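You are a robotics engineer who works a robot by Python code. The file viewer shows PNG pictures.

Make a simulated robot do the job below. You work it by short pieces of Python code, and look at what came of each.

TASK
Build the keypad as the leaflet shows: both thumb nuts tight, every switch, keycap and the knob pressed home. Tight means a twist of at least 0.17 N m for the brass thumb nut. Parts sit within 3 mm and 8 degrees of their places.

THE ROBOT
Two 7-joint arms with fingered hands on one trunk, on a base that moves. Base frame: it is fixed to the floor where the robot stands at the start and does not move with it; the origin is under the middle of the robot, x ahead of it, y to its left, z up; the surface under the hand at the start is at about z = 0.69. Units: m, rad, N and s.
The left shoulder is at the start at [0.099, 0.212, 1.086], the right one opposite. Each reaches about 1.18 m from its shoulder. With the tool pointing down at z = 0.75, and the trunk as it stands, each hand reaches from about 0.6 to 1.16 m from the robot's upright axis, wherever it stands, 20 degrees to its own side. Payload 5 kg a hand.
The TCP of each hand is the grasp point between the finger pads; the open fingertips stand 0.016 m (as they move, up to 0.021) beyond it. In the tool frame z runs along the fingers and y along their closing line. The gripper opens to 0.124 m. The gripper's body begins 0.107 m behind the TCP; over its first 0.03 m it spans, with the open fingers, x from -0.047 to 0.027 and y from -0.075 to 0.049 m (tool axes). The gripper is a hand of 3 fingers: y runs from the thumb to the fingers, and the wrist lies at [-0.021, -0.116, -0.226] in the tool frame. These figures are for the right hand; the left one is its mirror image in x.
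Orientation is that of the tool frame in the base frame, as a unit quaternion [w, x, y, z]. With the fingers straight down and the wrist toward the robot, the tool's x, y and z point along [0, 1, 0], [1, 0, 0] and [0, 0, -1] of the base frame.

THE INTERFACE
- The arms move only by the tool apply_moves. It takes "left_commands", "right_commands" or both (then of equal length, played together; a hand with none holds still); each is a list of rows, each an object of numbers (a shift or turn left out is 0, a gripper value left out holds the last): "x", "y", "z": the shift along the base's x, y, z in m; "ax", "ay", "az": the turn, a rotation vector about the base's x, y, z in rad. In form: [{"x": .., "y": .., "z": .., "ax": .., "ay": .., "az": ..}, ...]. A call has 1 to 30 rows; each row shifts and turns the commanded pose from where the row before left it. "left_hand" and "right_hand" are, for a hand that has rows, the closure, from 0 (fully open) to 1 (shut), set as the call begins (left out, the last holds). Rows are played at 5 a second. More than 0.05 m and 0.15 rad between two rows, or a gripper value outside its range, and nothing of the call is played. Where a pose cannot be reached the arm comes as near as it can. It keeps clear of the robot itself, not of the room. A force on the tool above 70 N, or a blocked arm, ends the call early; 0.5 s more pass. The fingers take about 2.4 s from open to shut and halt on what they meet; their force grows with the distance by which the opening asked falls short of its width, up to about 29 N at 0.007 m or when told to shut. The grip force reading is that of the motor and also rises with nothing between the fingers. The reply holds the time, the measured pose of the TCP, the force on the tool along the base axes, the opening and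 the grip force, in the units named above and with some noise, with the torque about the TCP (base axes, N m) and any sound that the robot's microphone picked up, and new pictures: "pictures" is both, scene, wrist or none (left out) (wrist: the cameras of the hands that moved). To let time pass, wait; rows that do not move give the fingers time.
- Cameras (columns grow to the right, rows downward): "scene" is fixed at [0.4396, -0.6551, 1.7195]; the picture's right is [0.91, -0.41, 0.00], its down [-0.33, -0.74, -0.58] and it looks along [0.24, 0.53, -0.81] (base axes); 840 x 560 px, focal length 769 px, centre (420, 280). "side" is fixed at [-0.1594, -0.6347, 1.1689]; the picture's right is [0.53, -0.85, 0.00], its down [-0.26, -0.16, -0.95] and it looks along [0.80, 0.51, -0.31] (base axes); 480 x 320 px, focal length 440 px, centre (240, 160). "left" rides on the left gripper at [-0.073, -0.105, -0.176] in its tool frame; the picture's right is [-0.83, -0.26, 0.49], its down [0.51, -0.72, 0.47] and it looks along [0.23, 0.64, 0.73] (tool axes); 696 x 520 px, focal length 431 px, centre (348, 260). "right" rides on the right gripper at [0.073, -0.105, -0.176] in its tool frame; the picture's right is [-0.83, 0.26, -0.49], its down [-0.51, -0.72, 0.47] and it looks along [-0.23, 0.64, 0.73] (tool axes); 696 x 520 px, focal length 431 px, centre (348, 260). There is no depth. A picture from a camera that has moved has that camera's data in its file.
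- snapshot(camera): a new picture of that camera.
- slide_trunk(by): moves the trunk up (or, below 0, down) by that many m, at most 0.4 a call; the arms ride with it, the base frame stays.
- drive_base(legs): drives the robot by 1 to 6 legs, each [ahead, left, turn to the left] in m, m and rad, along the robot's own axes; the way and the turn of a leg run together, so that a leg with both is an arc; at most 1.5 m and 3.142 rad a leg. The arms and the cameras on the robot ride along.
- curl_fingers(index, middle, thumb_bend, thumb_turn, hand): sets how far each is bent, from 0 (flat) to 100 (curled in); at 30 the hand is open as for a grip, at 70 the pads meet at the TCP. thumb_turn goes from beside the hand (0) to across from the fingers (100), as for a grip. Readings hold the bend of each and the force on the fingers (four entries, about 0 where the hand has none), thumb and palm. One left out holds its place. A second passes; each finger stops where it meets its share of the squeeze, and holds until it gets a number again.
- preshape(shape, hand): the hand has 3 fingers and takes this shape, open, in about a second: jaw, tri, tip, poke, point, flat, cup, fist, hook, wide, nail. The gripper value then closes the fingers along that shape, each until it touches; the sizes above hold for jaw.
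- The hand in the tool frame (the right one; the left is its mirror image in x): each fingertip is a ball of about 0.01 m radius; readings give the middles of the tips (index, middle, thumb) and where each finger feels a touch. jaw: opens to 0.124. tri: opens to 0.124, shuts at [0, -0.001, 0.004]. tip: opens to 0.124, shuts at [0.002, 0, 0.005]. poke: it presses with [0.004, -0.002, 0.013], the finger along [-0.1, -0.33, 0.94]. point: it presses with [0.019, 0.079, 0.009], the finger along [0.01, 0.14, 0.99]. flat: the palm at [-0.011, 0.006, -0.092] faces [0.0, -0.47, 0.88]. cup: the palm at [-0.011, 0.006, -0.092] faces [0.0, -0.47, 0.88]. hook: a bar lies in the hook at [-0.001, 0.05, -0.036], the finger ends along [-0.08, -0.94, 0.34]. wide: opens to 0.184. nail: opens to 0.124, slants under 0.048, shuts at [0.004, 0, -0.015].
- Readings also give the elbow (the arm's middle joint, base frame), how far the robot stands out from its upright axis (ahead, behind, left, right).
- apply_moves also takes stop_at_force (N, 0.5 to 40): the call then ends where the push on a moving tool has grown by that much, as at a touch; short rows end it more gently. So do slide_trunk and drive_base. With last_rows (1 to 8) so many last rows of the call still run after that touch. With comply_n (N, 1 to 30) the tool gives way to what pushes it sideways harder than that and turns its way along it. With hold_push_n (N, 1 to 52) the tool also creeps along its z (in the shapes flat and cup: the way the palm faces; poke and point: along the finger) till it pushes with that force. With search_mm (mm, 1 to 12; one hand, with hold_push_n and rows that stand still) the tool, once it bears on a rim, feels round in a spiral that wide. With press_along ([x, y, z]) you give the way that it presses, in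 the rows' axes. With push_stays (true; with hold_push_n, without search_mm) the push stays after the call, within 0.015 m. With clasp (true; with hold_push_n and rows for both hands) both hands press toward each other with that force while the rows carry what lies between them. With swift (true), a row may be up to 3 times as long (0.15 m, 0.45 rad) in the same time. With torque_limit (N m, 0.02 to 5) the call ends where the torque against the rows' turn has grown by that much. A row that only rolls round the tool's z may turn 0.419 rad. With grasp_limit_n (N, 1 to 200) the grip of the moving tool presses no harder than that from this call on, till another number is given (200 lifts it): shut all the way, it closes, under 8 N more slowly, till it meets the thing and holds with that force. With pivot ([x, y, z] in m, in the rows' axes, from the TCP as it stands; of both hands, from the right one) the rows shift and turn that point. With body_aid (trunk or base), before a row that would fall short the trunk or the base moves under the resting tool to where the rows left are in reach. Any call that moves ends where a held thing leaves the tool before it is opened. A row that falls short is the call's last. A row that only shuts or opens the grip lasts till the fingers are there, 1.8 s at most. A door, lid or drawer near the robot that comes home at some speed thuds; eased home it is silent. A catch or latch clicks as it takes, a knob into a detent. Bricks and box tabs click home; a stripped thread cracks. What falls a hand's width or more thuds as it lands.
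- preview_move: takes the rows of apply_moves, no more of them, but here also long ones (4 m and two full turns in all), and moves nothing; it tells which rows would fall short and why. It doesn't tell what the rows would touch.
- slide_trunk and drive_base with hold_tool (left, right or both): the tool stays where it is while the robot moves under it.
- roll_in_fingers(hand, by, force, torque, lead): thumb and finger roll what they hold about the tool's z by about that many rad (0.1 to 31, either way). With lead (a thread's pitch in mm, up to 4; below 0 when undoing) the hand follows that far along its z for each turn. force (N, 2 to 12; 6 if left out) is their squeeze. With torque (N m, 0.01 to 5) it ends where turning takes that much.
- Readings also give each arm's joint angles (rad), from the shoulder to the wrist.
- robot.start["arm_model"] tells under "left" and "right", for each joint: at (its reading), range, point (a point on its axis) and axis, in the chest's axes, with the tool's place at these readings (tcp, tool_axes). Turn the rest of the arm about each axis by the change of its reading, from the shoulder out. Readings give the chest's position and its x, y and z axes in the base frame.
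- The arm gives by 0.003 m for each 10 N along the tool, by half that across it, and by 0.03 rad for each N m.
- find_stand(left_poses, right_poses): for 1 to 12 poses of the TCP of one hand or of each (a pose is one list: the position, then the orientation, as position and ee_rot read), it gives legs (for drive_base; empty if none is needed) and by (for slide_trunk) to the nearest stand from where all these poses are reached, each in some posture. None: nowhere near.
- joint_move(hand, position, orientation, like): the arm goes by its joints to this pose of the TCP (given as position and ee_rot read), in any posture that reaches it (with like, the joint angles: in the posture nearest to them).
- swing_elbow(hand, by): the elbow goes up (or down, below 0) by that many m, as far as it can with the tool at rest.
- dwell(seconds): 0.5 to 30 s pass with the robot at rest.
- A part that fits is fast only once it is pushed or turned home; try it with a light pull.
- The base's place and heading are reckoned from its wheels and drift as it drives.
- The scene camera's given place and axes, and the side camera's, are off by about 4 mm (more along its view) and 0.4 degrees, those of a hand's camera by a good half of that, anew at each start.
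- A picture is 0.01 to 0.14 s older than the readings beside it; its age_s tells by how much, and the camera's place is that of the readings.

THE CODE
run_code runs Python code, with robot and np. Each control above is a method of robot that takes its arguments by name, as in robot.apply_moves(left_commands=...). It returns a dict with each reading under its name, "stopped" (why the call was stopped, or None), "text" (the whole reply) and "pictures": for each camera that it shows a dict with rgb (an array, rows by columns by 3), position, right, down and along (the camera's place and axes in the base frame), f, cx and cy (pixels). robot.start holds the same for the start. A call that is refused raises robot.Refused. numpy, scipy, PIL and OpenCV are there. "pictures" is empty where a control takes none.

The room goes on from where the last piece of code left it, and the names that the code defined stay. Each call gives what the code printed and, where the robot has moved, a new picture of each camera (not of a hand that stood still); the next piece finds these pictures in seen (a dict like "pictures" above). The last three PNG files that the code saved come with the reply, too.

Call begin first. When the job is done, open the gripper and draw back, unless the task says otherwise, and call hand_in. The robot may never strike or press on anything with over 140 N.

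Request:
begin()

```text
The code runs in /workdir/runs/start0.
time_s: 0.0
left_position: [0.8418, 0.0999, 1.0072]
left_ee_rot: [-0.001, 0.707, 0.707, 0.0]
left_wrist_force: [0.3, -0.1, 0.3]
left_ft_torque: [0.02, -0.03, 0.03]
left_finger_gap: 0.1236
left_grasp_force: 0.1
left_shape: jaw
left_bend: [30.0, 30.0, 30.0, 97.0]
left_finger forces: [0.0, 0.0, 0.1, 0.0, 0.1, 0.0]
left_fingertips: [[-0.0095, 0.0711, 0.0047], [0.0159, 0.0704, 0.0048], [0.0005, -0.0718, 0.0019]]
left_joint angles: [1.688, 0.225, -0.419, 1.735, 0.396, -2.009, 0.49]
left_elbow: [0.5228, 0.3064, 0.8837]
right_position: [0.5976, -0.6189, 0.9487]
right_ee_rot: [0.001, 0.707, 0.707, -0.001]
right_wrist_force: [0.3, 0.0, -0.2]
right_ft_torque: [-0.02, -0.02, 0.03]
right_finger_gap: 0.1237
right_grasp_force: 0.0
right_shape: jaw
right_bend: [30.0, 30.0, 30.0, 97.0]
right_finger forces: [0.1, 0.0, 0.0, 0.0, 0.0, 0.1]
right_fingertips: [[0.0093, 0.0709, 0.0035], [-0.0164, 0.0722, 0.0054], [-0.0001, -0.0713, 0.002]]
right_joint angles: [1.019, 2.04, -0.572, 1.939, 1.841, -0.654, 0.154]
right_elbow: [0.0501, -0.6511, 1.2791]
trunk travel left (down, up): [-0.275, 0.288]
robot x, y, heading: [0.0008, -0.0003, 0.001]
stands out: [0.938, 0.297, 0.386, 0.744]
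chest position: [0.0829, -0.0003, 1.0981]
chest axes: [[0.8074, 0.0, -0.59], [0.0, 1.0, 0.0], [0.59, 0.0, 0.8074]]
at 0 s; pictures: scene, right, left, side
```

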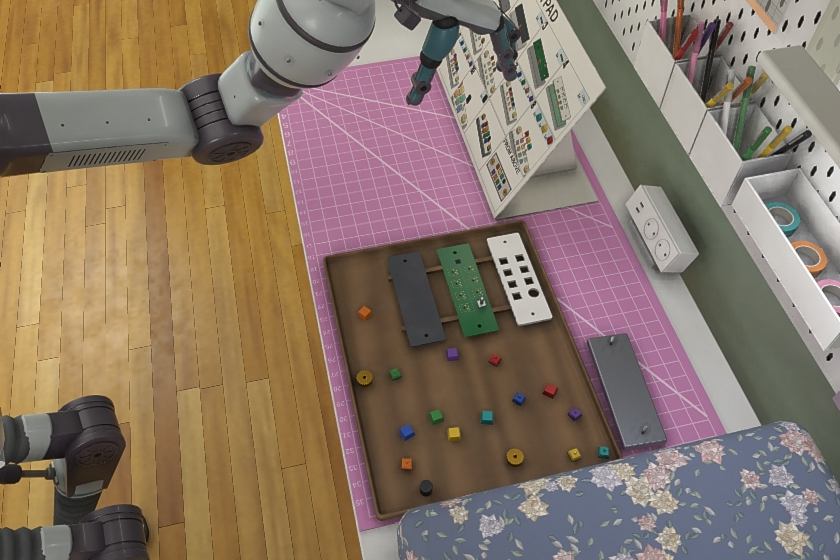

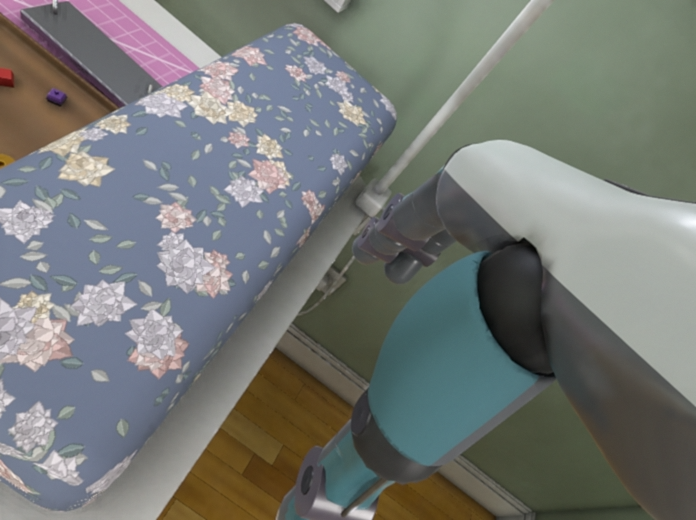

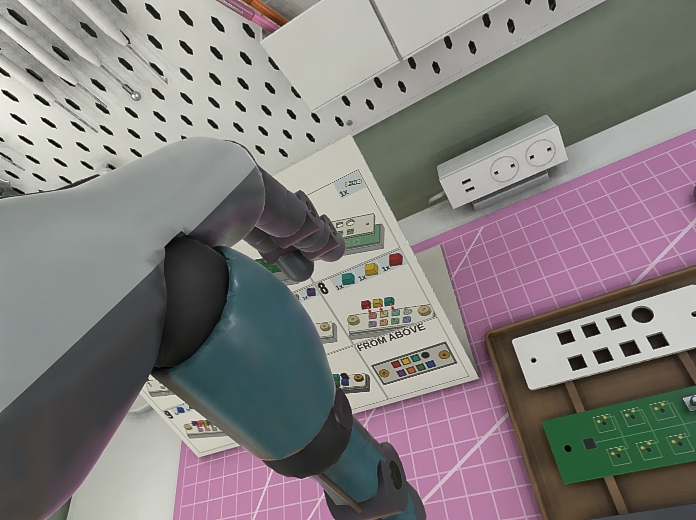

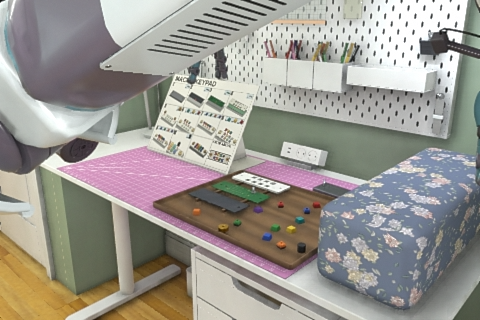

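```python
import os, json
from PIL import Image
print(os.getcwd())
print(robot.start.keys())
for k,v in robot.start['pictures'].items():
    print(k, {kk:(vv if kk!='rgb' else vv.shape) for kk,vv in v.items()})
print(robot.start['arm_model'])
print([m for m in dir(robot) if not m.startswith('_')])
def crop(pic, box, s=4, name='crop.png'):
    im=Image.fromarray(np.asarray(pic['rgb'] if isinstance(pic,dict) else pic).astype(np.uint8)).crop(box)
    im=im.resize((int(im.width*s),int(im.height*s)),Image.BICUBIC); im.save(name); return im
P0=robot.start['pictures']
crop(P0['scene'],(310,210,690,530),3,'a.png')
crop(P0['left'],(130,120,500,470),3,'b.png')
crop(P0['side'],(130,60,380,290),4,'c.png')
```

```text
/workdir/runs/start0
dict_keys(['stopped', 'text', 'time_s', 'left_position', 'left_ee_rot', 'left_wrist_force', 'left_ft_torque', 'left_finger_gap', 'left_grasp_force', 'left_shape', 'left_bend', 'left_finger forces', 'left_fingertips', 'left_joint angles', 'left_elbow', 'right_position', 'right_ee_rot', 'right_wrist_force', 'right_ft_torque', 'right_finger_gap', 'right_grasp_force', 'right_shape', 'right_bend', 'right_finger forces', 'right_fingertips', 'right_joint angles', 'right_elbow', 'trunk travel left (down, up)', 'robot x, y, heading', 'stands out', 'chest position', 'chest axes', 'pictures', 'arm_model'])
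scene {'position': array([ 0.4396, -0.6551,  1.7195]), 'right': array([ 0.9115, -0.4114,  0.    ]), 'down': array([-0.3344, -0.741 , -0.5824]), 'along': array([ 0.2396,  0.5308, -0.8129]), 'f': 769.3, 'cx': 420.0, 'cy': 280.0, 'age_s': 0.022, 'rgb': (560, 840, 3)}
right {'position': array([ 0.4916, -0.5451,  1.1242]), 'right': array([ 0.2617, -0.8307,  0.4913]), 'down': array([-0.7226, -0.506 , -0.4708]), 'along': array([ 0.6398, -0.2319, -0.7327]), 'f': 431.4, 'cx': 348.0, 'cy': 260.0, 'age_s': 0.04, 'rgb': (520, 696, 3)}
left {'position': array([0.7367, 0.0264, 1.1831]), 'right': array([-0.2613, -0.8296, -0.4934]), 'down': array([-0.7214,  0.5075, -0.4712]), 'along': array([ 0.6413,  0.2328, -0.7311]), 'f': 431.4, 'cx': 348.0, 'cy': 260.0, 'age_s': 0.037, 'rgb': (520, 696, 3)}
side {'position': array([-0.1594, -0.6347,  1.1689]), 'right': array([ 0.5339, -0.8456,  0.    ]), 'down': array([-0.2599, -0.1641, -0.9516]), 'along': array([ 0.8046,  0.508 , -0.3073]), 'f': 439.6, 'cx': 240.0, 'cy': 160.0, 'age_s': 0.04, 'rgb': (320, 480, 3)}
{'left': {'at': [1.68773, 0.22497, -0.41836, 1.73416, 0.39584, -2.00835, 0.49096], 'range': [[-1.15192, 2.96706], [-0.40143, 2.56563], [-2.56563, 2.56563], [0.03491, 2.51327], [-2.86234, 2.86234], [-2.00713, 2.00713], [-3.00197, 3.00197]], 'point': [[0.02, 0.1279, 0.0], [0.02, 0.2117, 0.0], [0.1589, 0.2437, 0.0163], [0.4826, 0.3042, 0.0874], [0.4922, 0.2495, 0.2222], [0.44, 0.1213, 0.4886], [0.4927, 0.1213, 0.4727]], 'axis': [[0.0, -1.0, 0.0], [-0.1167, 0.0, 0.9932], [-0.9681, -0.2231, -0.1137], [0.2499, -0.8907, -0.3797], [0.1738, 0.4271, -0.8874], [-0.1367, -0.8819, -0.4512], [-0.957, -0.0001, 0.2901]], 'slides': [False, False, False, False, False, False, False], 'tcp': [0.6665, 0.0999, 0.3748], 'tool_axes': [[-0.0001, 1.0, -0.0001], [0.8076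, 0.0001, 0.5897], [0.5897, 0.0, -0.8076]]}, 'right': {'at': [1.01857, 2.03994, -0.57247, 1.93871, 1.8408, -0.65397, 0.15272], 'range': [[-1.15192, 2.96706], [-0.40143, 2.56563], [-2.56563, 2.56563], [0.03491, 2.51327], [-2.86234, 2.86234], [-2.00713, 2.00713], [-3.00197, 3.00197]], 'point': [[0.02, -0.128, 0.0], [0.02, -0.2117, 0.0], [-0.0352, -0.3398, 0.034], [-0.1335, -0.6473, 0.13], [-0.0035, -0.6673, 0.1928], [0.2769, -0.6395, 0.2967], [0.3295, -0.6395, 0.2808]], 'axis': [[0.0, -1.0, 0.0], [-0.5246, 0.0, -0.8514], [-0.3849, -0.892, 0.2372], [-0.3541, 0.38, 0.8545], [0.9337, 0.0923, 0.3459], [0.0438, -0.9884, 0.1456], [0.9572, -0.0002, -0.2894]], 'slides': [False, False, False, False, False, False, False], 'tcp': [0.5035, -0.6182, 0.183], 'tool_axes': [[0.0002, 1.0, 0.0], [0.8072, -0.0002, 0.5903], [0.5903, -0.0001, -0.8072]]}}
['Refused', 'start']
at 0 s; pictures: a.png, b.png, c.png
```

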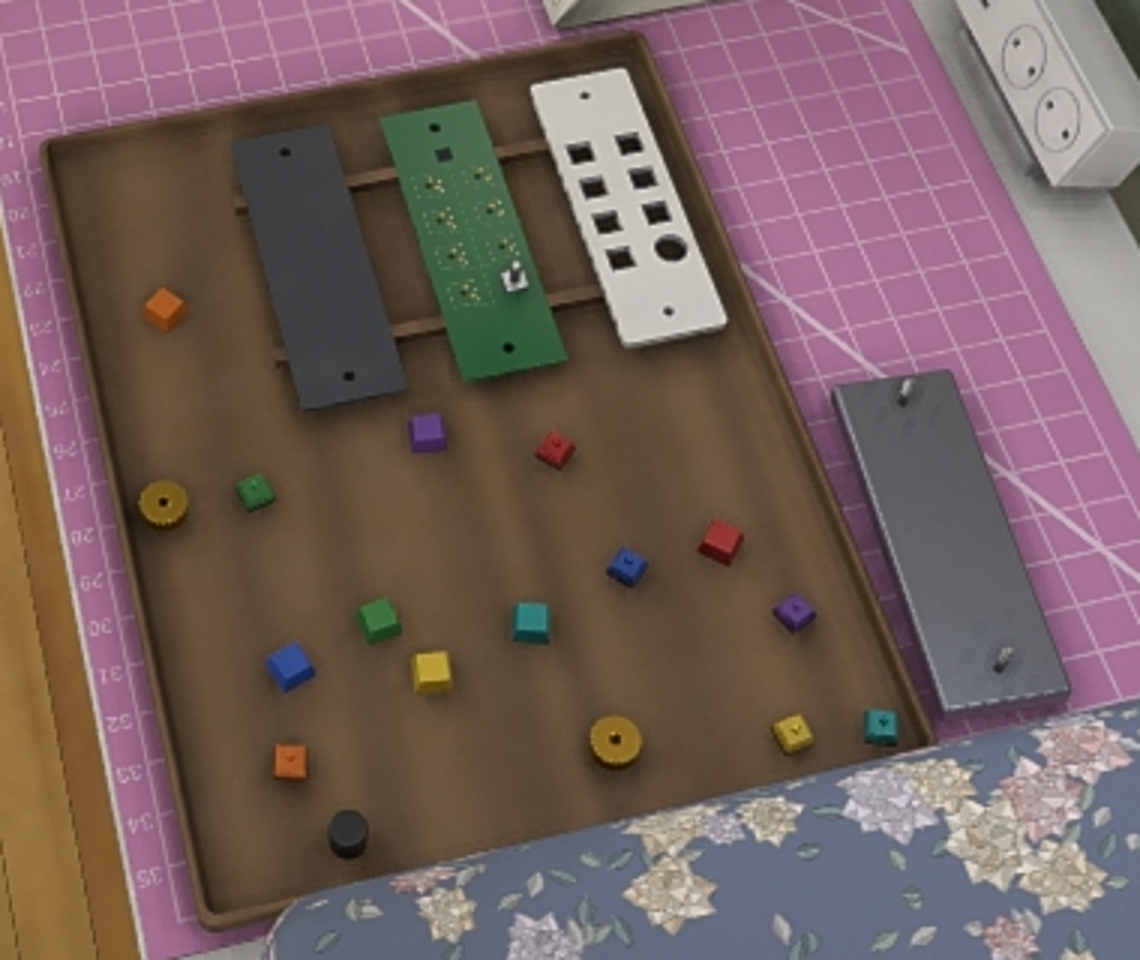

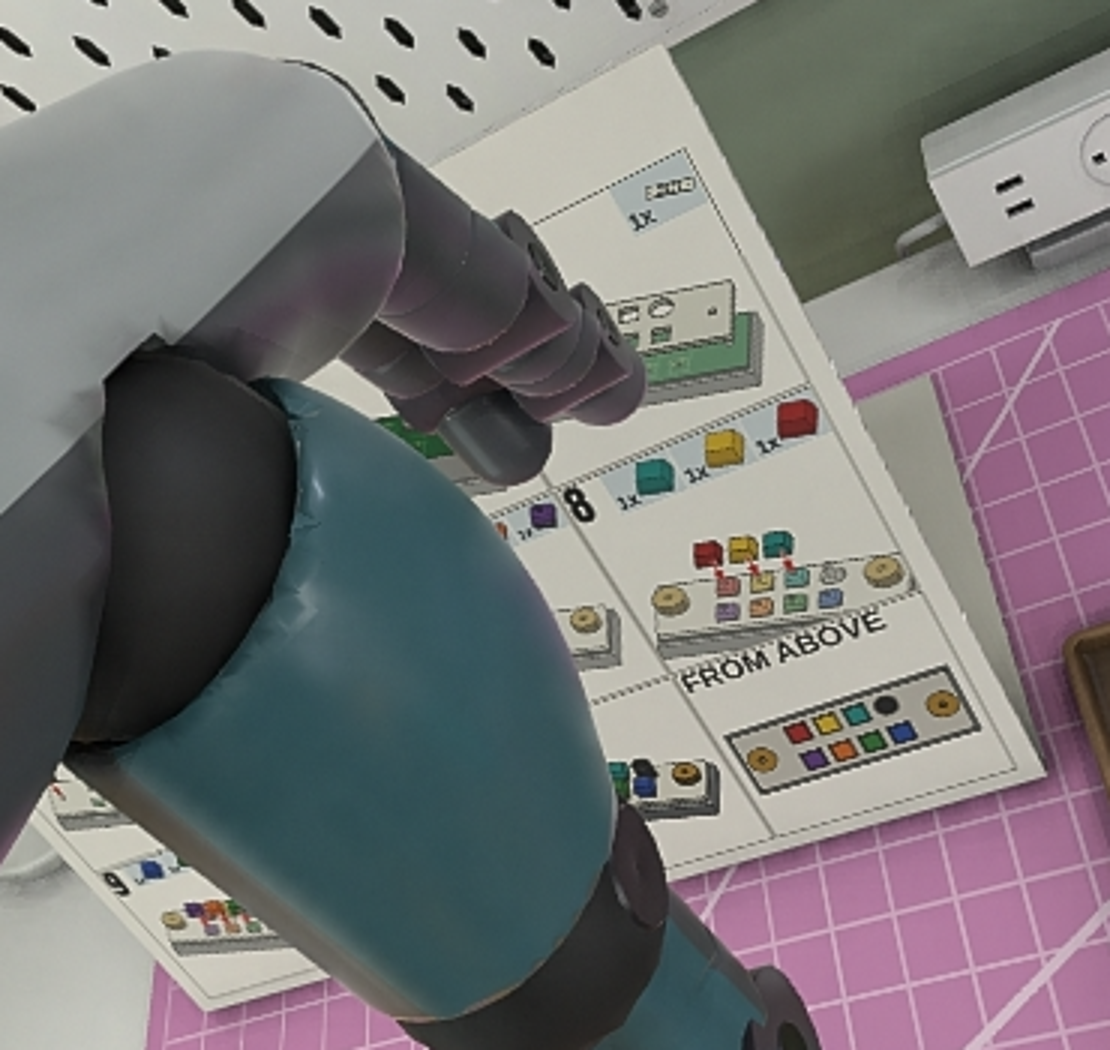

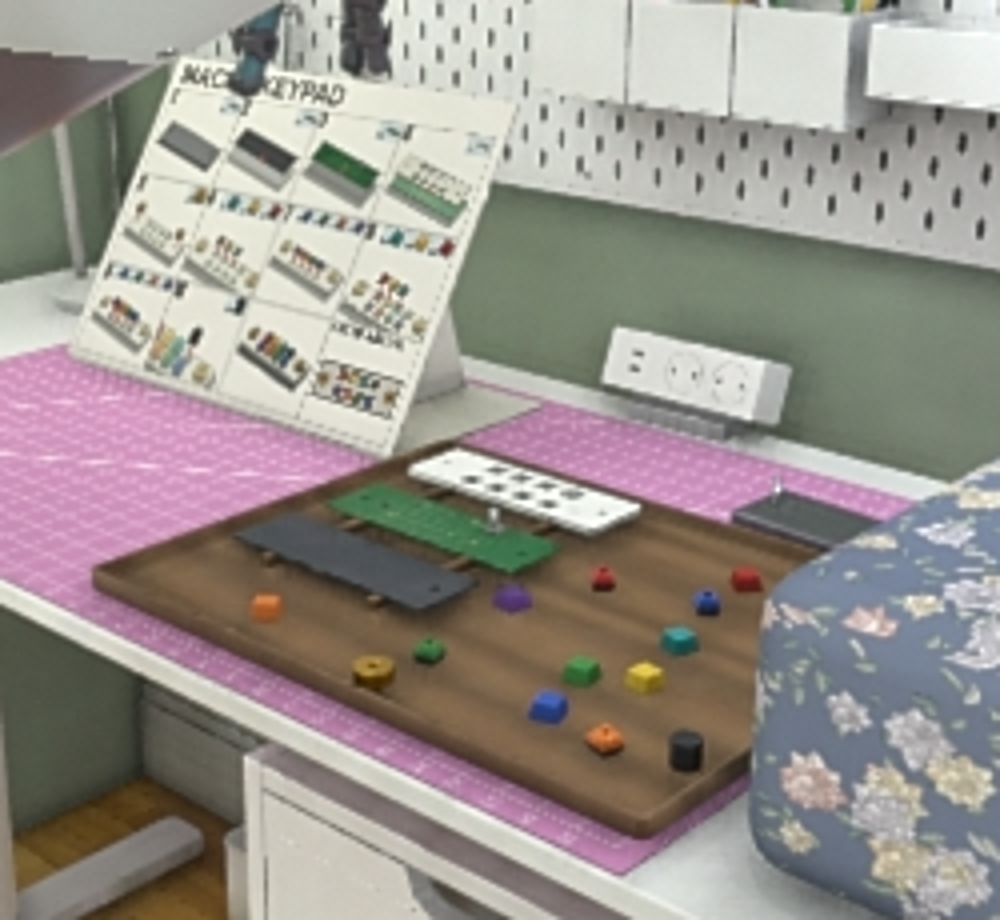

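```python
lib = r'''
import numpy as np, cv2, time
from PIL import Image, ImageDraw
from scipy.spatial.transform import Rotation as Rot
np.set_printoptions(precision=4, suppress=True, linewidth=160)
def q2R(q): return Rot.from_quat([q[1],q[2],q[3],q[0]]).as_matrix()
def R2q(R):
    q=Rot.from_matrix(R).as_quat(); return [float(q[3]),float(q[0]),float(q[1]),float(q[2])]
def rv(v): return Rot.from_rotvec(v).as_matrix()
def Rz(a): return rv([0,0,a])
def Ry(a): return rv([0,a,0])
def Rx(a): return rv([a,0,0])
RD=np.array([[0,1,0],[1,0,0],[0,0,-1.]]).T
def ray(pic,u,v):
    d=np.array(pic['along'])+np.array(pic['right'])*(u-pic['cx'])/pic['f']+np.array(pic['down'])*(v-pic['cy'])/pic['f']
    return np.array(pic['position'],float), d/np.linalg.norm(d)
def onz(pic,u,v,z):
    o,d=ray(pic,u,v); return o+d*(z-o[2])/d[2]
def proj(pic,p):
    d=np.asarray(p,float)-np.array(pic['position']); w=d@np.array(pic['along'])
    return np.stack([pic['cx']+pic['f']*(d@np.array(pic['right']))/w, pic['cy']+pic['f']*(d@np.array(pic['down']))/w],-1)
def tri(obs):
    A=np.zeros((3,3)); b=np.zeros(3)
    for pic,u,v in obs:
        o,d=ray(pic,u,v); M=np.eye(3)-np.outer(d,d); A+=M; b+=M@o
    p=np.linalg.solve(A,b)
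    return p,[proj(pic,p)-np.array([u,v]) for pic,u,v in obs]
def crop(pic, box, s=4, name='crop.png', grid=None):
    im=Image.fromarray(np.asarray(pic['rgb'] if isinstance(pic,dict) else pic).astype(np.uint8)).crop(box)
    im=im.resize((int(im.width*s),int(im.height*s)),Image.BICUBIC)
    if name: im.save(name)
    return im
'''
open('lib.py','w').write(lib); exec(lib)
S=P0['scene']
def c3(x,y): return (310+(x+.5)/3-.5,210+(y+.5)/3-.5)
pts={'tray1':(45,145),'tray2':(640,33),'tray3':(205,925),'tray4':(932,745),'foam_h1':(285,152),'foam_h2':(349,376),'pcb_h1':(434,128),'pcb_h2':(508,348),'pl_h1':(585,96),'pl_h2':(668,311),'stud1':(904,398),'stud2':(1001,665),'b1':(833,385),'b2':(950,370),'b3':(1068,688),'b4':(945,710),'nut1':(163,502),'nut2':(615,739),'knob':(348,828),'tealsw':(881,723),'leaf':(555,22)}
for k,v in pts.items(): print(k,onz(S,*c3(*v),0.70))
Sd=P0['side']
def c4(x,y): return (130+(x+.5)/4-.5,60+(y+.5)/4-.5)
print(tri([(S,*c3(163,502)),(Sd,*c4(373,665))]))
print(tri([(S,*c3(348,828)),(Sd,*c4(686,738))]))
print('leaf BR',tri([(S,496,219),(Sd,*c4(392,455)),(P0['left'],479,378)]))
print('leaf TR',tri([(S,606,88),(Sd,*c4(517,100)),(P0['left'],352,135)]))
print('leaf BL',onz(Sd,*c4(70,352),0.69),onz(P0['left'],198,456,0.69))
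print('box',tri([(S,790,422),(P0['right'],297,24)]))
```

```text
tray1 [0.614  0.1169 0.7   ]
tray2 [0.9539 0.0523 0.7   ]
tray3 [ 0.5283 -0.3225  0.7   ]
tray4 [ 0.8695 -0.3838  0.7   ]
foam_h1 [0.7334 0.0577 0.7   ]
foam_h2 [ 0.7054 -0.0889  0.7   ]
pcb_h1 [0.8159 0.0389 0.7   ]
pcb_h2 [ 0.7881 -0.1074  0.7   ]
pl_h1 [0.9034 0.0244 0.7   ]
pl_h2 [ 0.8753 -0.1216  0.7   ]
stud1 [ 0.9597 -0.2182  0.7   ]
stud2 [ 0.9215 -0.3631  0.7   ]
b1 [ 0.9306 -0.1965  0.7   ]
b2 [ 0.9906 -0.2136  0.7   ]
b3 [ 0.9438 -0.3861  0.7   ]
b4 [ 0.8846 -0.3715  0.7   ]
nut1 [ 0.5904 -0.1176  0.7   ]
nut2 [ 0.7362 -0.3204  0.7   ]
knob [ 0.6048 -0.3081  0.7   ]
tealsw [ 0.8537 -0.3647  0.7   ]
leaf [0.9132 0.0797 0.7   ]
(array([ 0.5865, -0.1223,  0.7176]), [array([-1.9222, -2.1821]), array([1.7079, 0.7986])])
(array([ 0.6007, -0.3102,  0.7196]), [array([-1.978, -2.74 ]), array([2.0462, 0.8354])])
leaf BR (array([0.9101, 0.0806, 0.7054]), [array([-2.8592, -3.8678]), array([1.4816, 1.3175]), array([ 1.5537, -1.7551])])
leaf TR (array([1.054 , 0.0538, 0.9629]), [array([-4.6506, -3.9929]), array([1.8993, 1.8831]), array([-0.4621, -4.3799])])
leaf BL [1.0342 0.5455 0.69  ] [0.9945 0.5056 0.69  ]
box (array([ 1.0293, -0.4679,  0.8388]), [array([0.3317, 0.4036]), array([-0.2754, -0.3027])])
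at 0 s; pictures: none, as the robot has not moved
```

```python
lib2 = r'''
ST=dict(robot.start)
LOG=[]
def upd(r):
    global ST
    for k,v in r.items():
        if k!='pictures': ST[k]=v
    LOG.append({k:v for k,v in r.items() if k!='pictures'})
    return r
def pos(h): return np.array(ST[h+'_position'],float)
def rot(h): return q2R(ST[h+'_ee_rot'])
def row(d=(0,0,0),w=(0,0,0)):
    return dict(x=float(d[0]),y=float(d[1]),z=float(d[2]),ax=float(w[0]),ay=float(w[1]),az=float(w[2]))
def am(h,rows,grip=None,**kw):
    a={h+'_commands':rows}
    if grip is not None: a[h+'_hand']=float(grip)
    r=upd(robot.apply_moves(**a,**kw))
    return r
def plan(h,p=None,R=None,step=0.025,rstep=0.08):
    p0=pos(h); R0=rot(h)
    d=np.zeros(3) if p is None else np.asarray(p,float)-p0
    w=np.zeros(3) if R is None else Rot.from_matrix(R@R0.T).as_rotvec()
    n=int(max(1,np.ceil(np.linalg.norm(d)/step),np.ceil(np.linalg.norm(w)/rstep)))
    return [row(d/n,w/n) for i in range(n)]
def go(h,p=None,R=None,step=0.025,rstep=0.08,grip=None,quiet=False,**kw):
    rows=plan(h,p,R,step,rstep)
    for i in range(0,len(rows),30):
        r=am(h,rows[i:i+30],grip=grip,**kw)
        if r['stopped']: break
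    if not quiet or r['stopped']: info(h,r,p,R)
    return r
def info(h,r=None,p=None,R=None):
    s='%s t=%.1f p=%s F=%s T=%s gap=%.4f gf=%.1f'%(h,ST['time_s'],pos(h),np.array(ST[h+'_wrist_force']),np.array(ST[h+'_ft_torque']),ST[h+'_finger_gap'],ST[h+'_grasp_force'])
    if p is not None: s+=' ep=%s'%np.round((pos(h)-p)*1000,1)
    if R is not None: s+=' eR=%s'%np.round(Rot.from_matrix(rot(h)@R.T).as_rotvec(),3)
    if r is not None and r.get('stopped'): s+=' STOPPED: '+str(r['stopped'])
    print(s)
def snap(c):
    r=robot.snapshot(camera=c)
    return r['pictures'][c]
def prev(h,p=None,R=None):
    rows=plan(h,p,R,0.05,0.15)[:30]
    r=robot.preview_move(**{h+'_commands':rows}); print(r['text'])
    return r
'''
open('lib2.py','w').write(lib2); exec(lib2)
R=Ry(-0.35)@RD
p=np.array([0.80,0.42,0.93])
prev('left',p,R)
r=go('left',p,R)
print(r['text'])
r=robot.snapshot(camera='left'); print(r.keys(), r['text'])
```

```text
every row is in reach
left fingertips at the last pose, as now bent (base frame): [[0.868, 0.411, 0.951], [0.868, 0.436, 0.95], [0.733, 0.42, 0.904]]
left t=3.3 p=[0.8005 0.4198 0.9304] F=[-0.4  0.9  0.1] T=[-0.01 -0.02 -0.02] gap=0.1236 gf=0.1 ep=[ 0.5 -0.2  0.4] eR=[-0.008  0.    -0.006]
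time_s: 3.3
left_position: [0.8005, 0.4198, 0.9304]
left_ee_rot: [0.126, 0.698, 0.695, 0.12]
left_wrist_force: [-0.4, 0.9, 0.1]
left_ft_torque: [-0.01, -0.02, -0.02]
left_finger_gap: 0.1236
left_grasp_force: 0.1
left_shape: jaw
left_bend: [30.0, 30.0, 30.0, 97.0]
left_finger forces: [0.1, 0.1, 0.1, 0.0, 0.1, 0.1]
left_fingertips: [[-0.0095, 0.0711, 0.0047], [0.0159, 0.0704, 0.0048], [0.0005, -0.0718, 0.0019]]
left_joint angles: [1.159, 0.635, 0.089, 1.981, 0.614, -1.489, 0.175]
left_elbow: [0.3231, 0.5, 0.7717]
right_position: [0.5975, -0.6187, 0.9489]
right_ee_rot: [0.001, 0.707, 0.707, -0.001]
right_wrist_force: [0.4, -0.7, -0.4]
right_ft_torque: [-0.02, -0.01, 0.01]
right_finger_gap: 0.1238
right_grasp_force: 0.1
right_shape: jaw
right_bend: [30.0, 30.0, 30.0, 97.0]
right_finger forces: [0.0, 0.1, 0.1, 0.0, 0.0, 0.0]
right_fingertips: [[0.0093, 0.0709, 0.0035], [-0.0164, 0.0722, 0.0054], [-0.0001, -0.0713, 0.002]]
right_joint angles: [1.019, 2.04, -0.572, 1.939, 1.841, -0.654, 0.152]
right_elbow: [0.0501, -0.6511, 1.2791]
left joints allow a turn about the tool's z of: [3.491, -4.014]
trunk travel left (down, up): [-0.275, 0.288]
robot x, y, heading: [0.0008, -0.0003, 0.001]
stands out: [0.885, 0.297, 0.584, 0.744]
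chest position: [0.0828, -0.0001, 1.0981]
chest axes: [[0.8074, -0.0002, -0.59], [0.0001, 1.0, -0.0002], [0.59, 0.0001, 0.8074]]
dict_keys(['stopped', 'text', 'taken', 'pictures']) taken
at 3 s; pictures: scene, left, side
```

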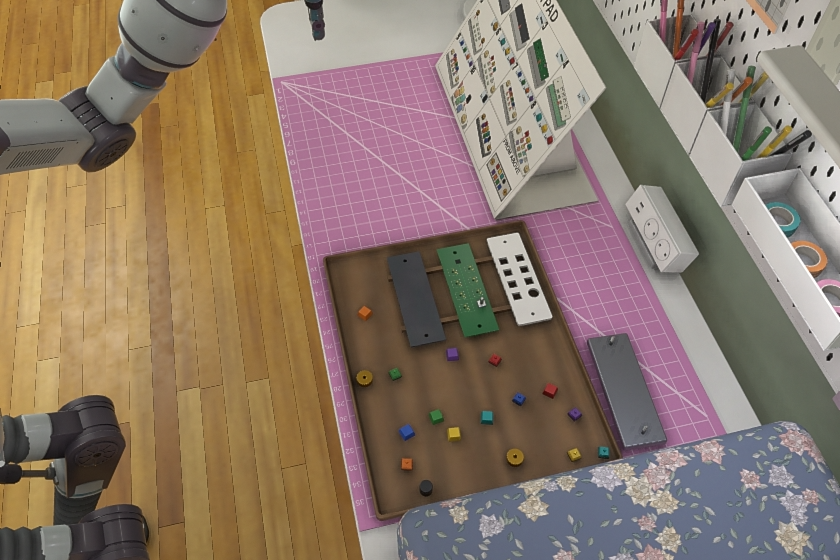

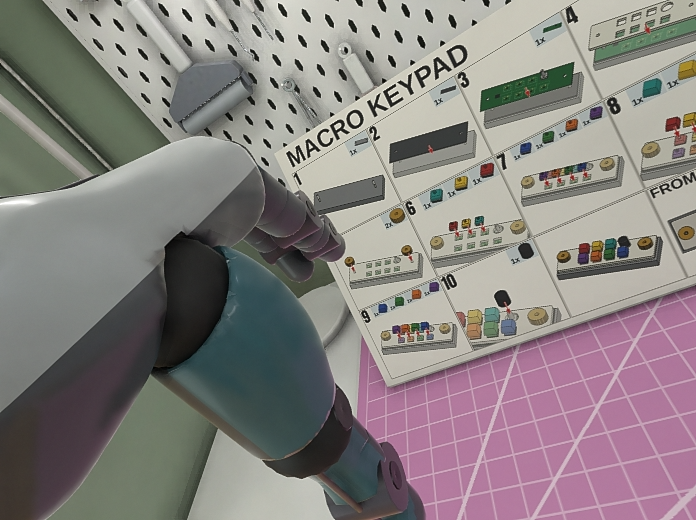

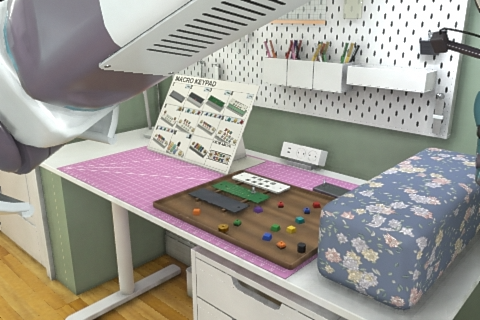

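```python
L1=seen['left']
BL=onz(L1,389,386,0.70); print(BL, tri([(L1,389,386),(P0['left'],198,456)]))
BR=onz(P0['left'],479,378,0.70); print(BR)
ex=(BR-BL)/np.linalg.norm(BR-BL); W=np.linalg.norm(BR-BL)
# TL: on the ray, perpendicular to ex
o,d=ray(L1,275,151); t=(BL-o)@ex/(d@ex); TL=o+t*d; print('TL',TL, W, np.linalg.norm(TL-BL))
o,d=ray(P0['left'],352,135); t=(BR-o)@ex/(d@ex); TR=o+t*d; print('TR',TR)
TR,_=tri([(S,606,88),(P0['left'],352,135)]); print(TR)
views=[]
for p in [(0.88,0.42,0.93),(0.86,0.30,0.93),(0.85,0.22,0.92)]:
    go('left',np.array(p),R); views.append(snap('left'))
for i,v in enumerate(views): crop(v,(270,0,696,420),2.5,'v%d.png'%i)
```

```text
[0.9853 0.4932 0.7   ] (array([0.988 , 0.4947, 0.6993]), [array([-1.1664, -0.8983]), array([1.0129, 0.5845])])
[0.9111 0.0837 0.7   ]
TL [1.1355 0.466  0.9587] 0.416225048688446 0.3003351857882812
TR [1.062  0.0563 0.9532]
[1.0673 0.0567 0.949 ]
left t=4.6 p=[0.88   0.4195 0.9304] F=[ 0.4  0.9 -0.3] T=[-0.01  0.03 -0.03] gap=0.1238 gf=0.0 ep=[ 0.  -0.5  0.4] eR=[0.002 0.003 0.005]
left t=6.0 p=[0.8627 0.3003 0.9268] F=[-0.2 -0.1  0.3] T=[0.05 0.06 0.  ] gap=0.1238 gf=0.0 ep=[ 2.7  0.3 -3.2] eR=[ 0.005 -0.003  0.007]
left t=7.2 p=[0.8459 0.2195 0.9237] F=[-0.5 -0.2  0. ] T=[-0.02  0.02  0.02] gap=0.1238 gf=0.1 ep=[-4.1 -0.5  3.7] eR=[ 0.003 -0.003 -0.002]
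at 7 s; pictures: scene, left, side, v0.png, v1.png, v2.png
```

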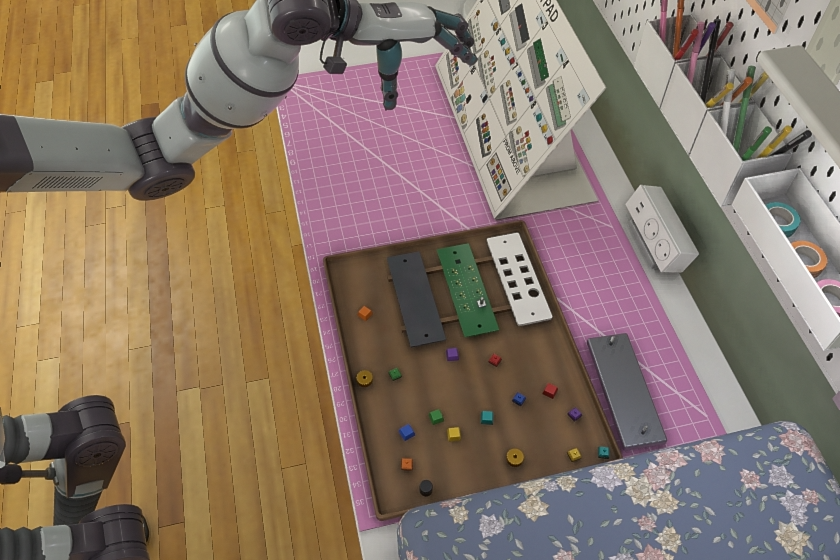

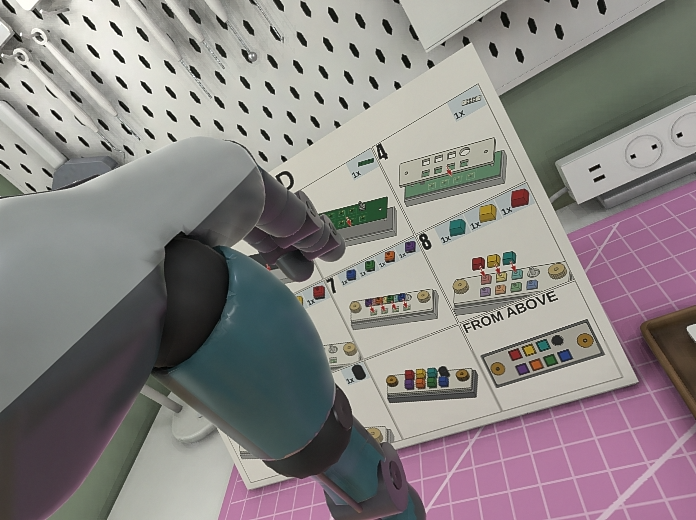

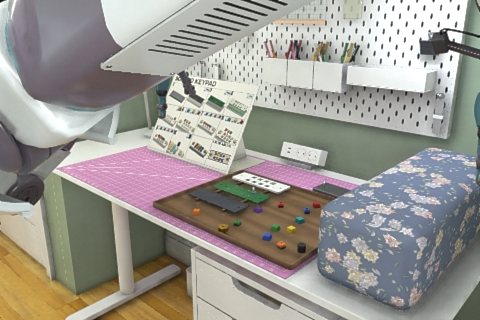

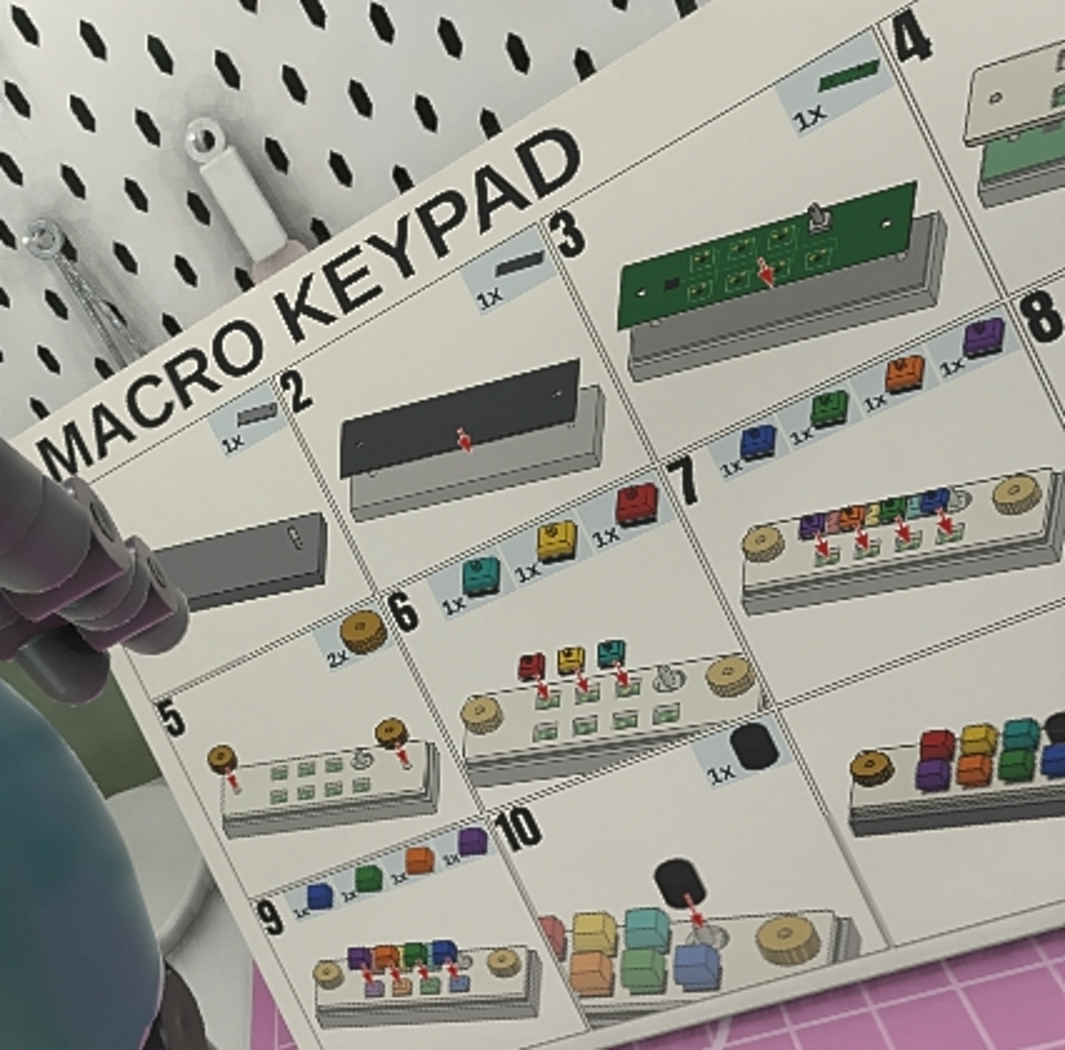

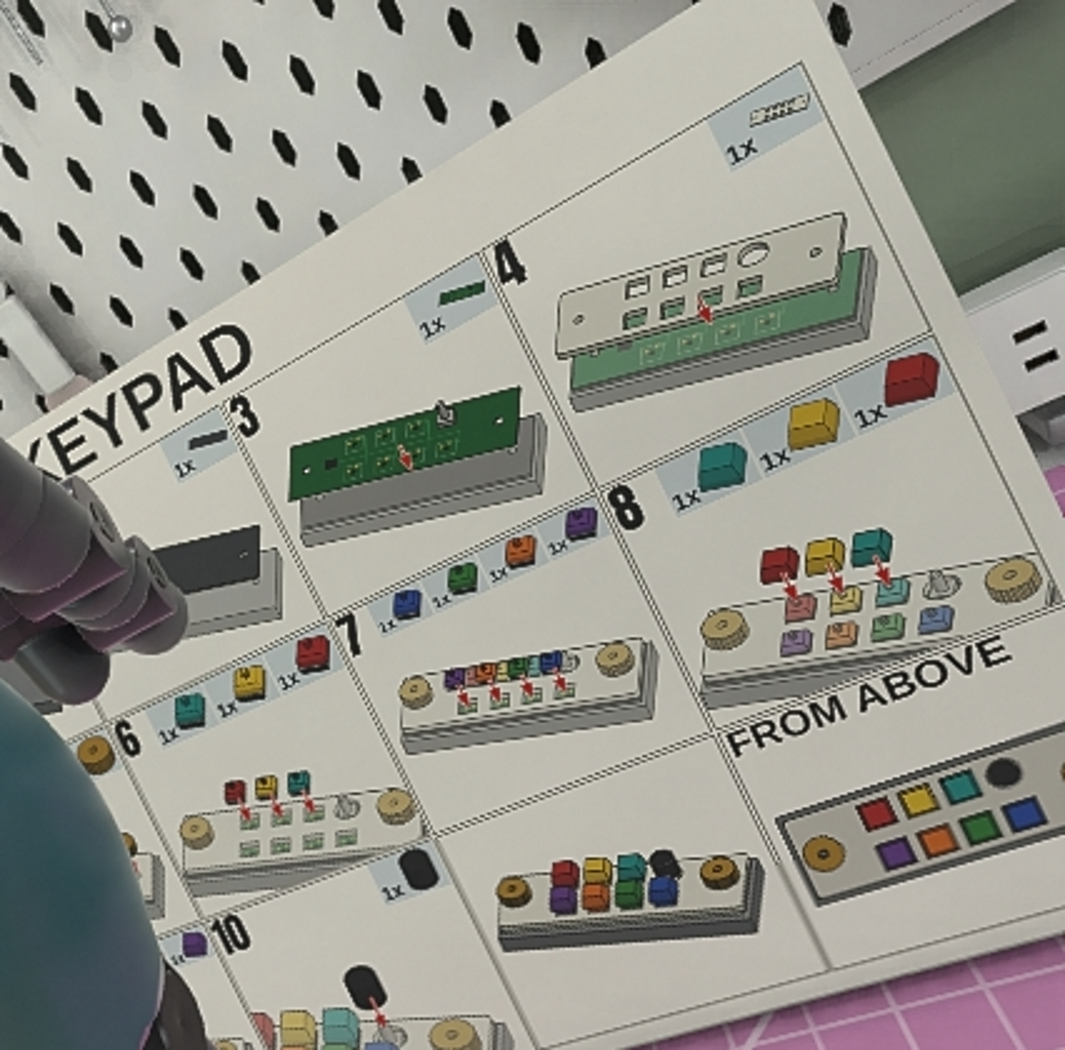

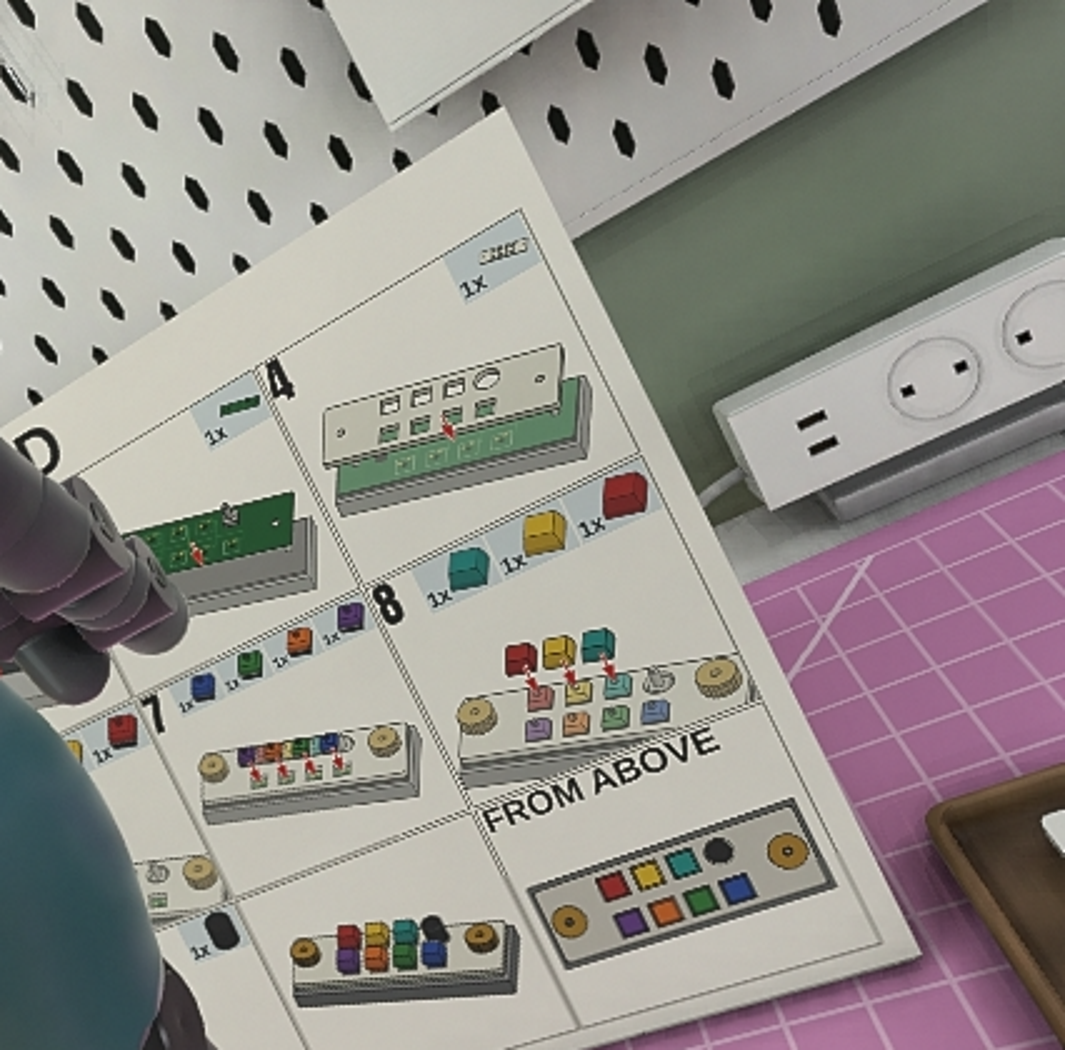

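```python
go('left',np.array([0.74,0.33,0.93]),RD)
for i in range(3):
    r=upd(robot.dwell(seconds=0.5)); print(pos('left'),ST['left_ee_rot'],pos('right'),ST['right_ee_rot'])
YAW=np.radians(-10.7)
R=RD
prev('right',np.array([0.70,-0.25,0.93]),R)
r=go('right',np.array([0.70,-0.25,0.93]),R)
for i in range(3):
    r=upd(robot.dwell(seconds=0.5)); print(pos('right'),ST['right_ee_rot'])
r=upd(robot.preshape(shape='nail',hand='right')); print(r['text'])
```

```text
left t=9.1 p=[0.7386 0.3315 0.9286] F=[-0.4 -0.8  0. ] T=[-0.03  0.01 -0.02] gap=0.1238 gf=0.1 ep=[-1.4  1.5 -1.4] eR=[-0.001 -0.004 -0.006]
[0.7388 0.3315 0.9287] [0.002, 0.708, 0.706, 0.0] [ 0.5976 -0.6188  0.9488] [0.001, 0.707, 0.707, -0.001]
[0.7388 0.3314 0.9286] [0.002, 0.708, 0.706, 0.0] [ 0.5976 -0.6189  0.9487] [0.001, 0.707, 0.707, -0.001]
[0.7388 0.3314 0.9286] [0.002, 0.708, 0.706, 0.0] [ 0.5976 -0.6189  0.9487] [0.001, 0.707, 0.707, -0.001]
every row is in reach
right fingertips at the last pose, as now bent (base frame): [[0.771, -0.24, 0.926], [0.772, -0.265, 0.925], [0.628, -0.249, 0.928]]
right t=14.3 p=[ 0.6986 -0.2489  0.9298] F=[-0.2 -0.2  0. ] T=[ 0.04 -0.02 -0.02] gap=0.1238 gf=0.1 ep=[-1.4  1.1 -0.2] eR=[-0.003  0.    -0.003]
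[ 0.6988 -0.2488  0.9297] [0.001, 0.707, 0.707, -0.001]
[ 0.6988 -0.2488  0.9297] [0.001, 0.707, 0.707, -0.001]
[ 0.6988 -0.2488  0.9297] [0.001, 0.707, 0.707, -0.001]
time_s: 16.7
left_position: [0.7405, 0.3306, 0.9283]
left_ee_rot: [0.003, 0.708, 0.706, -0.003]
left_wrist_force: [0.2, 0.1, -1.0]
left_ft_torque: [0.05, -0.01, -0.01]
left_finger_gap: 0.1238
left_grasp_force: 0.0
left_shape: jaw
left_bend: [30.0, 30.0, 30.0, 97.0]
left_finger forces: [0.0, 0.0, 0.0, 0.0, 0.0, 0.1]
left_fingertips: [[-0.0095, 0.0711, 0.0047], [0.0155, 0.0721, 0.0051], [0.0005, -0.0718, 0.0019]]
left_joint angles: [1.335, 0.648, -0.133, 2.028, 0.703, -1.906, 0.396]
left_elbow: [0.3754, 0.4974, 0.815]
right_position: [0.6988, -0.2487, 0.9298]
right_ee_rot: [0.001, 0.707, 0.707, -0.001]
right_wrist_force: [-0.6, -0.2, -0.3]
right_ft_torque: [0.01, 0.01, 0.0]
right_finger_gap: 0.1161
right_grasp_force: 0.1
right_shape: nail
right_bend: [31.0, 91.0, 30.0, 97.0]
right_finger forces: [0.0, 0.0, 0.0, 0.1, 0.0, 0.1]
right_fingertips: [[0.0009, 0.0711, 0.0033], [-0.0132, -0.0031, -0.0526], [-0.0001, -0.0713, 0.002]]
right_joint angles: [0.089, 2.342, 0.447, 2.175, 1.274, -0.737, 1.351]
right_elbow: [0.3051, -0.5409, 1.366]
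trunk travel left (down, up): [-0.275, 0.288]
robot x, y, heading: [0.0008, -0.0003, 0.001]
stands out: [0.835, 0.297, 0.588, 0.64]
chest position: [0.0827, 0.0008, 1.0957]
chest axes: [[0.8071, 0.0, -0.5904], [0.0, 1.0, 0.0], [0.5904, 0.0, 0.8071]]
at 17 s; pictures: scene, right, left, side
```

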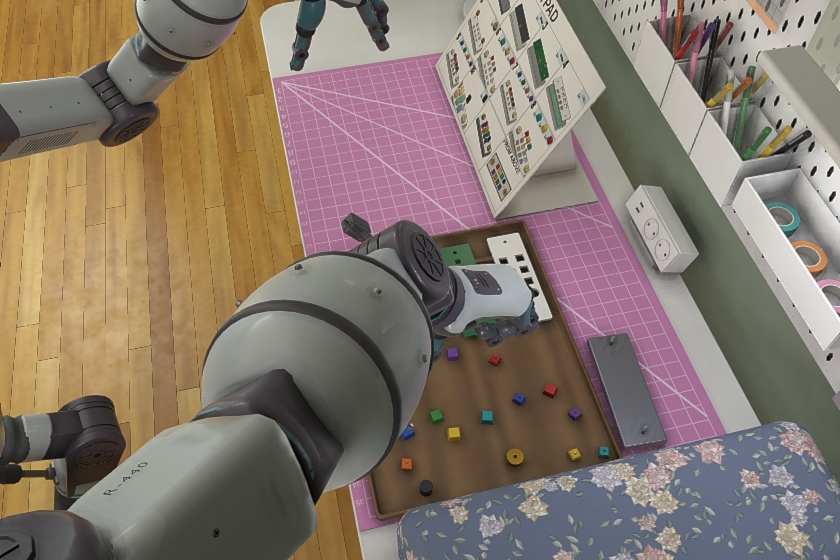

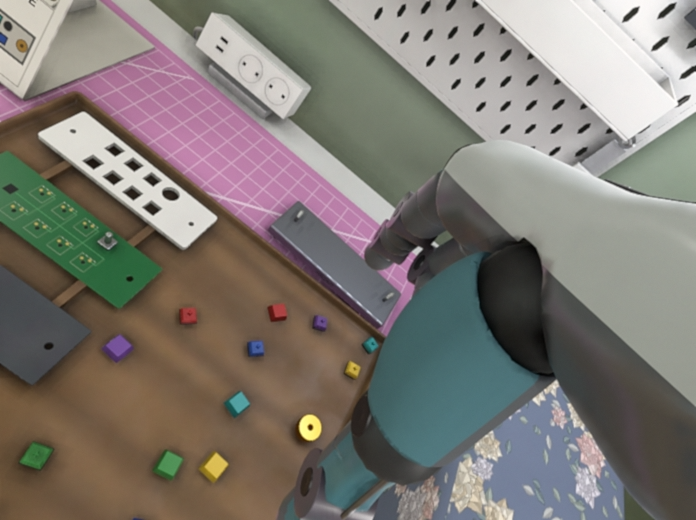

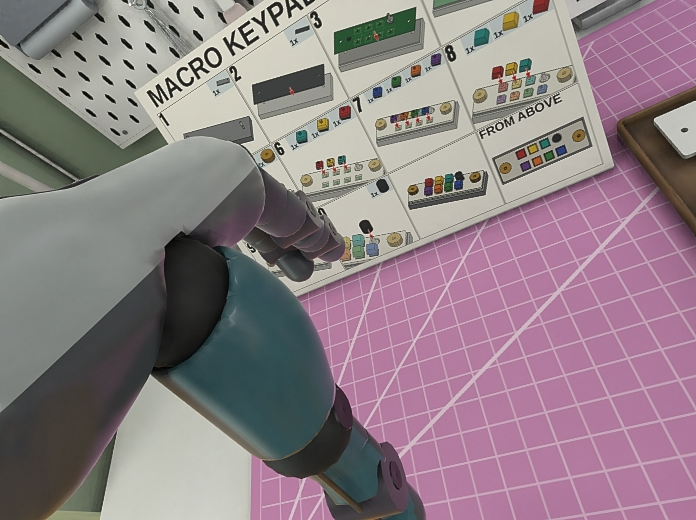

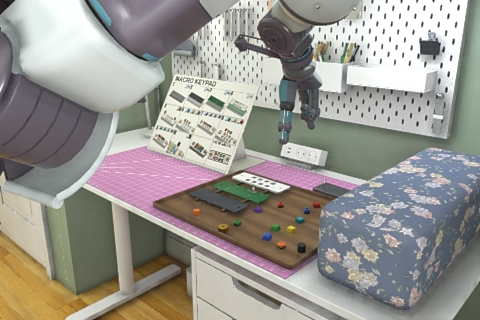

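```python
print(onz(S,398,520,0.82),onz(S,420,508,0.84),onz(S,600,464,0.84),onz(S,780,424,0.84))
def still(h,n=1,**kw): return am(h,[row()]*n,**kw)
def view(h,cam=None):
    upd(robot.dwell(seconds=0.5))
    pic=dict(snap(cam or h)); pic['tcp']=pos(h); pic['R']=rot(h); pic['hand']=h; pic['tips']=np.array(ST[h+'_fingertips'])
    return pic
VR=[]
poses=[((0.70,-0.20,0.85),Rz(0)),((0.62,-0.28,0.88),Rz(0.3)),((0.62,-0.15,0.83),Rz(-0.3)@Ry(0.2)),((0.72,-0.10,0.82),Rz(-0.19)),((0.80,-0.12,0.82),Rz(0.3)@Ry(0.25)),
 ((0.80,-0.22,0.82),Rz(-0.19)@Ry(0.3)),((0.90,-0.28,0.84),Rz(-0.19)@Ry(0.2)),((0.84,-0.30,0.87),Rz(0.2)@Rx(0.2)),((0.75,-0.28,0.82),Rz(-0.5)),((0.78,-0.15,0.85),Rz(-0.6)@Rx(-0.2))]
for p,Rr in poses:
    r=go('right',np.array(p),Rr@RD)
    if r['stopped']: break
    VR.append(view('right'))
def mosaic(pics,name,cols=3,s=0.6):
    ims=[Image.fromarray(p['rgb'] if isinstance(p,dict) else np.asarray(p)) for p in pics]
    w=int(max(i.width for i in ims)*s); h=int(max(i.height for i in ims)*s)
    M=Image.new('RGB',(w*cols,h*((len(ims)+cols-1)//cols)))
    for i,im in enumerate(ims): M.paste(im.resize((int(im.width*s),int(im.height*s)),Image.LANCZOS),((i%cols)*w,(i//cols)*h))
    M.save(name)
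mosaic(VR[:6],'a.png',3,0.8); mosaic(VR[6:],'b.png',2,1)
```

```text
[ 0.5384 -0.3735  0.82  ] [ 0.565  -0.3774  0.84  ] [ 0.784  -0.4174  0.84  ] [ 1.0154 -0.4647  0.84  ]
right t=20.0 p=[ 0.7011 -0.1987  0.848 ] F=[ 0.3 -0.9 -0.6] T=[ 0.02  0.03 -0.03] gap=0.1161 gf=0.0 ep=[ 1.1  1.3 -2. ] eR=[ 0.006  0.    -0.003]
right t=22.0 p=[ 0.6203 -0.2819  0.8831] F=[-0.4  0.1 -0.2] T=[ 0.01  0.01 -0.01] gap=0.1161 gf=0.0 ep=[ 0.3 -1.9  3.1] eR=[-0.001 -0.004  0.004]
right t=24.7 p=[ 0.6185 -0.1477  0.8284] F=[-0.5  0.7 -0.2] T=[-0.01 -0.01  0.  ] gap=0.1161 gf=0.0 ep=[-1.5  2.3 -1.6] eR=[ 0.002 -0.001 -0.004]
right t=26.8 p=[ 0.7218 -0.1012  0.8213] F=[ 0.4 -0.8 -0.5] T=[ 0.01  0.01 -0.03] gap=0.1161 gf=0.1 ep=[ 1.8 -1.2  1.3] eR=[-0.007 -0.001  0.   ]
right t=29.1 p=[ 0.7991 -0.1185  0.8188] F=[0.1 0.1 0.5] T=[-0.02  0.   -0.02] gap=0.1161 gf=0.1 ep=[-0.9  1.5 -1.2] eR=[0.004 0.    0.004]
right t=31.6 p=[ 0.8007 -0.2213  0.821 ] F=[-0.5 -0.4  0.1] T=[ 0.02 -0.03  0.  ] gap=0.1161 gf=0.2 ep=[ 0.7 -1.3  1. ] eR=[ 0.001  0.001 -0.004]
right t=33.9 p=[ 0.9006 -0.2812  0.8407] F=[-0.1  0.4 -0.3] T=[ 0.02  0.03 -0.01] gap=0.1161 gf=0.0 ep=[ 0.6 -1.2  0.7] eR=[ 0.001 -0.001  0.003]
right t=36.4 p=[ 0.8397 -0.2985  0.8693] F=[0.2 0.  0.3] T=[-0.03  0.    0.  ] gap=0.1161 gf=0.1 ep=[-0.3  1.5 -0.7] eR=[-0.001  0.    -0.003]
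right t=39.4 p=[ 0.7507 -0.2811  0.8194] F=[ 0.5 -0.6  0.6] T=[ 0.02 -0.01  0.01] gap=0.1161 gf=0.0 ep=[ 0.7 -1.1 -0.6] eR=[ 0.005 -0.001 -0.003]
right t=41.7 p=[ 0.7795 -0.1466  0.8486] F=[ 0.   0.  -0.1] T=[ 0.06 -0.01  0.02] gap=0.1161 gf=0.0 ep=[-0.5  3.4 -1.4] eR=[-0.004  0.002 -0.002]
at 42 s; pictures: scene, right, side, a.png, b.png
```

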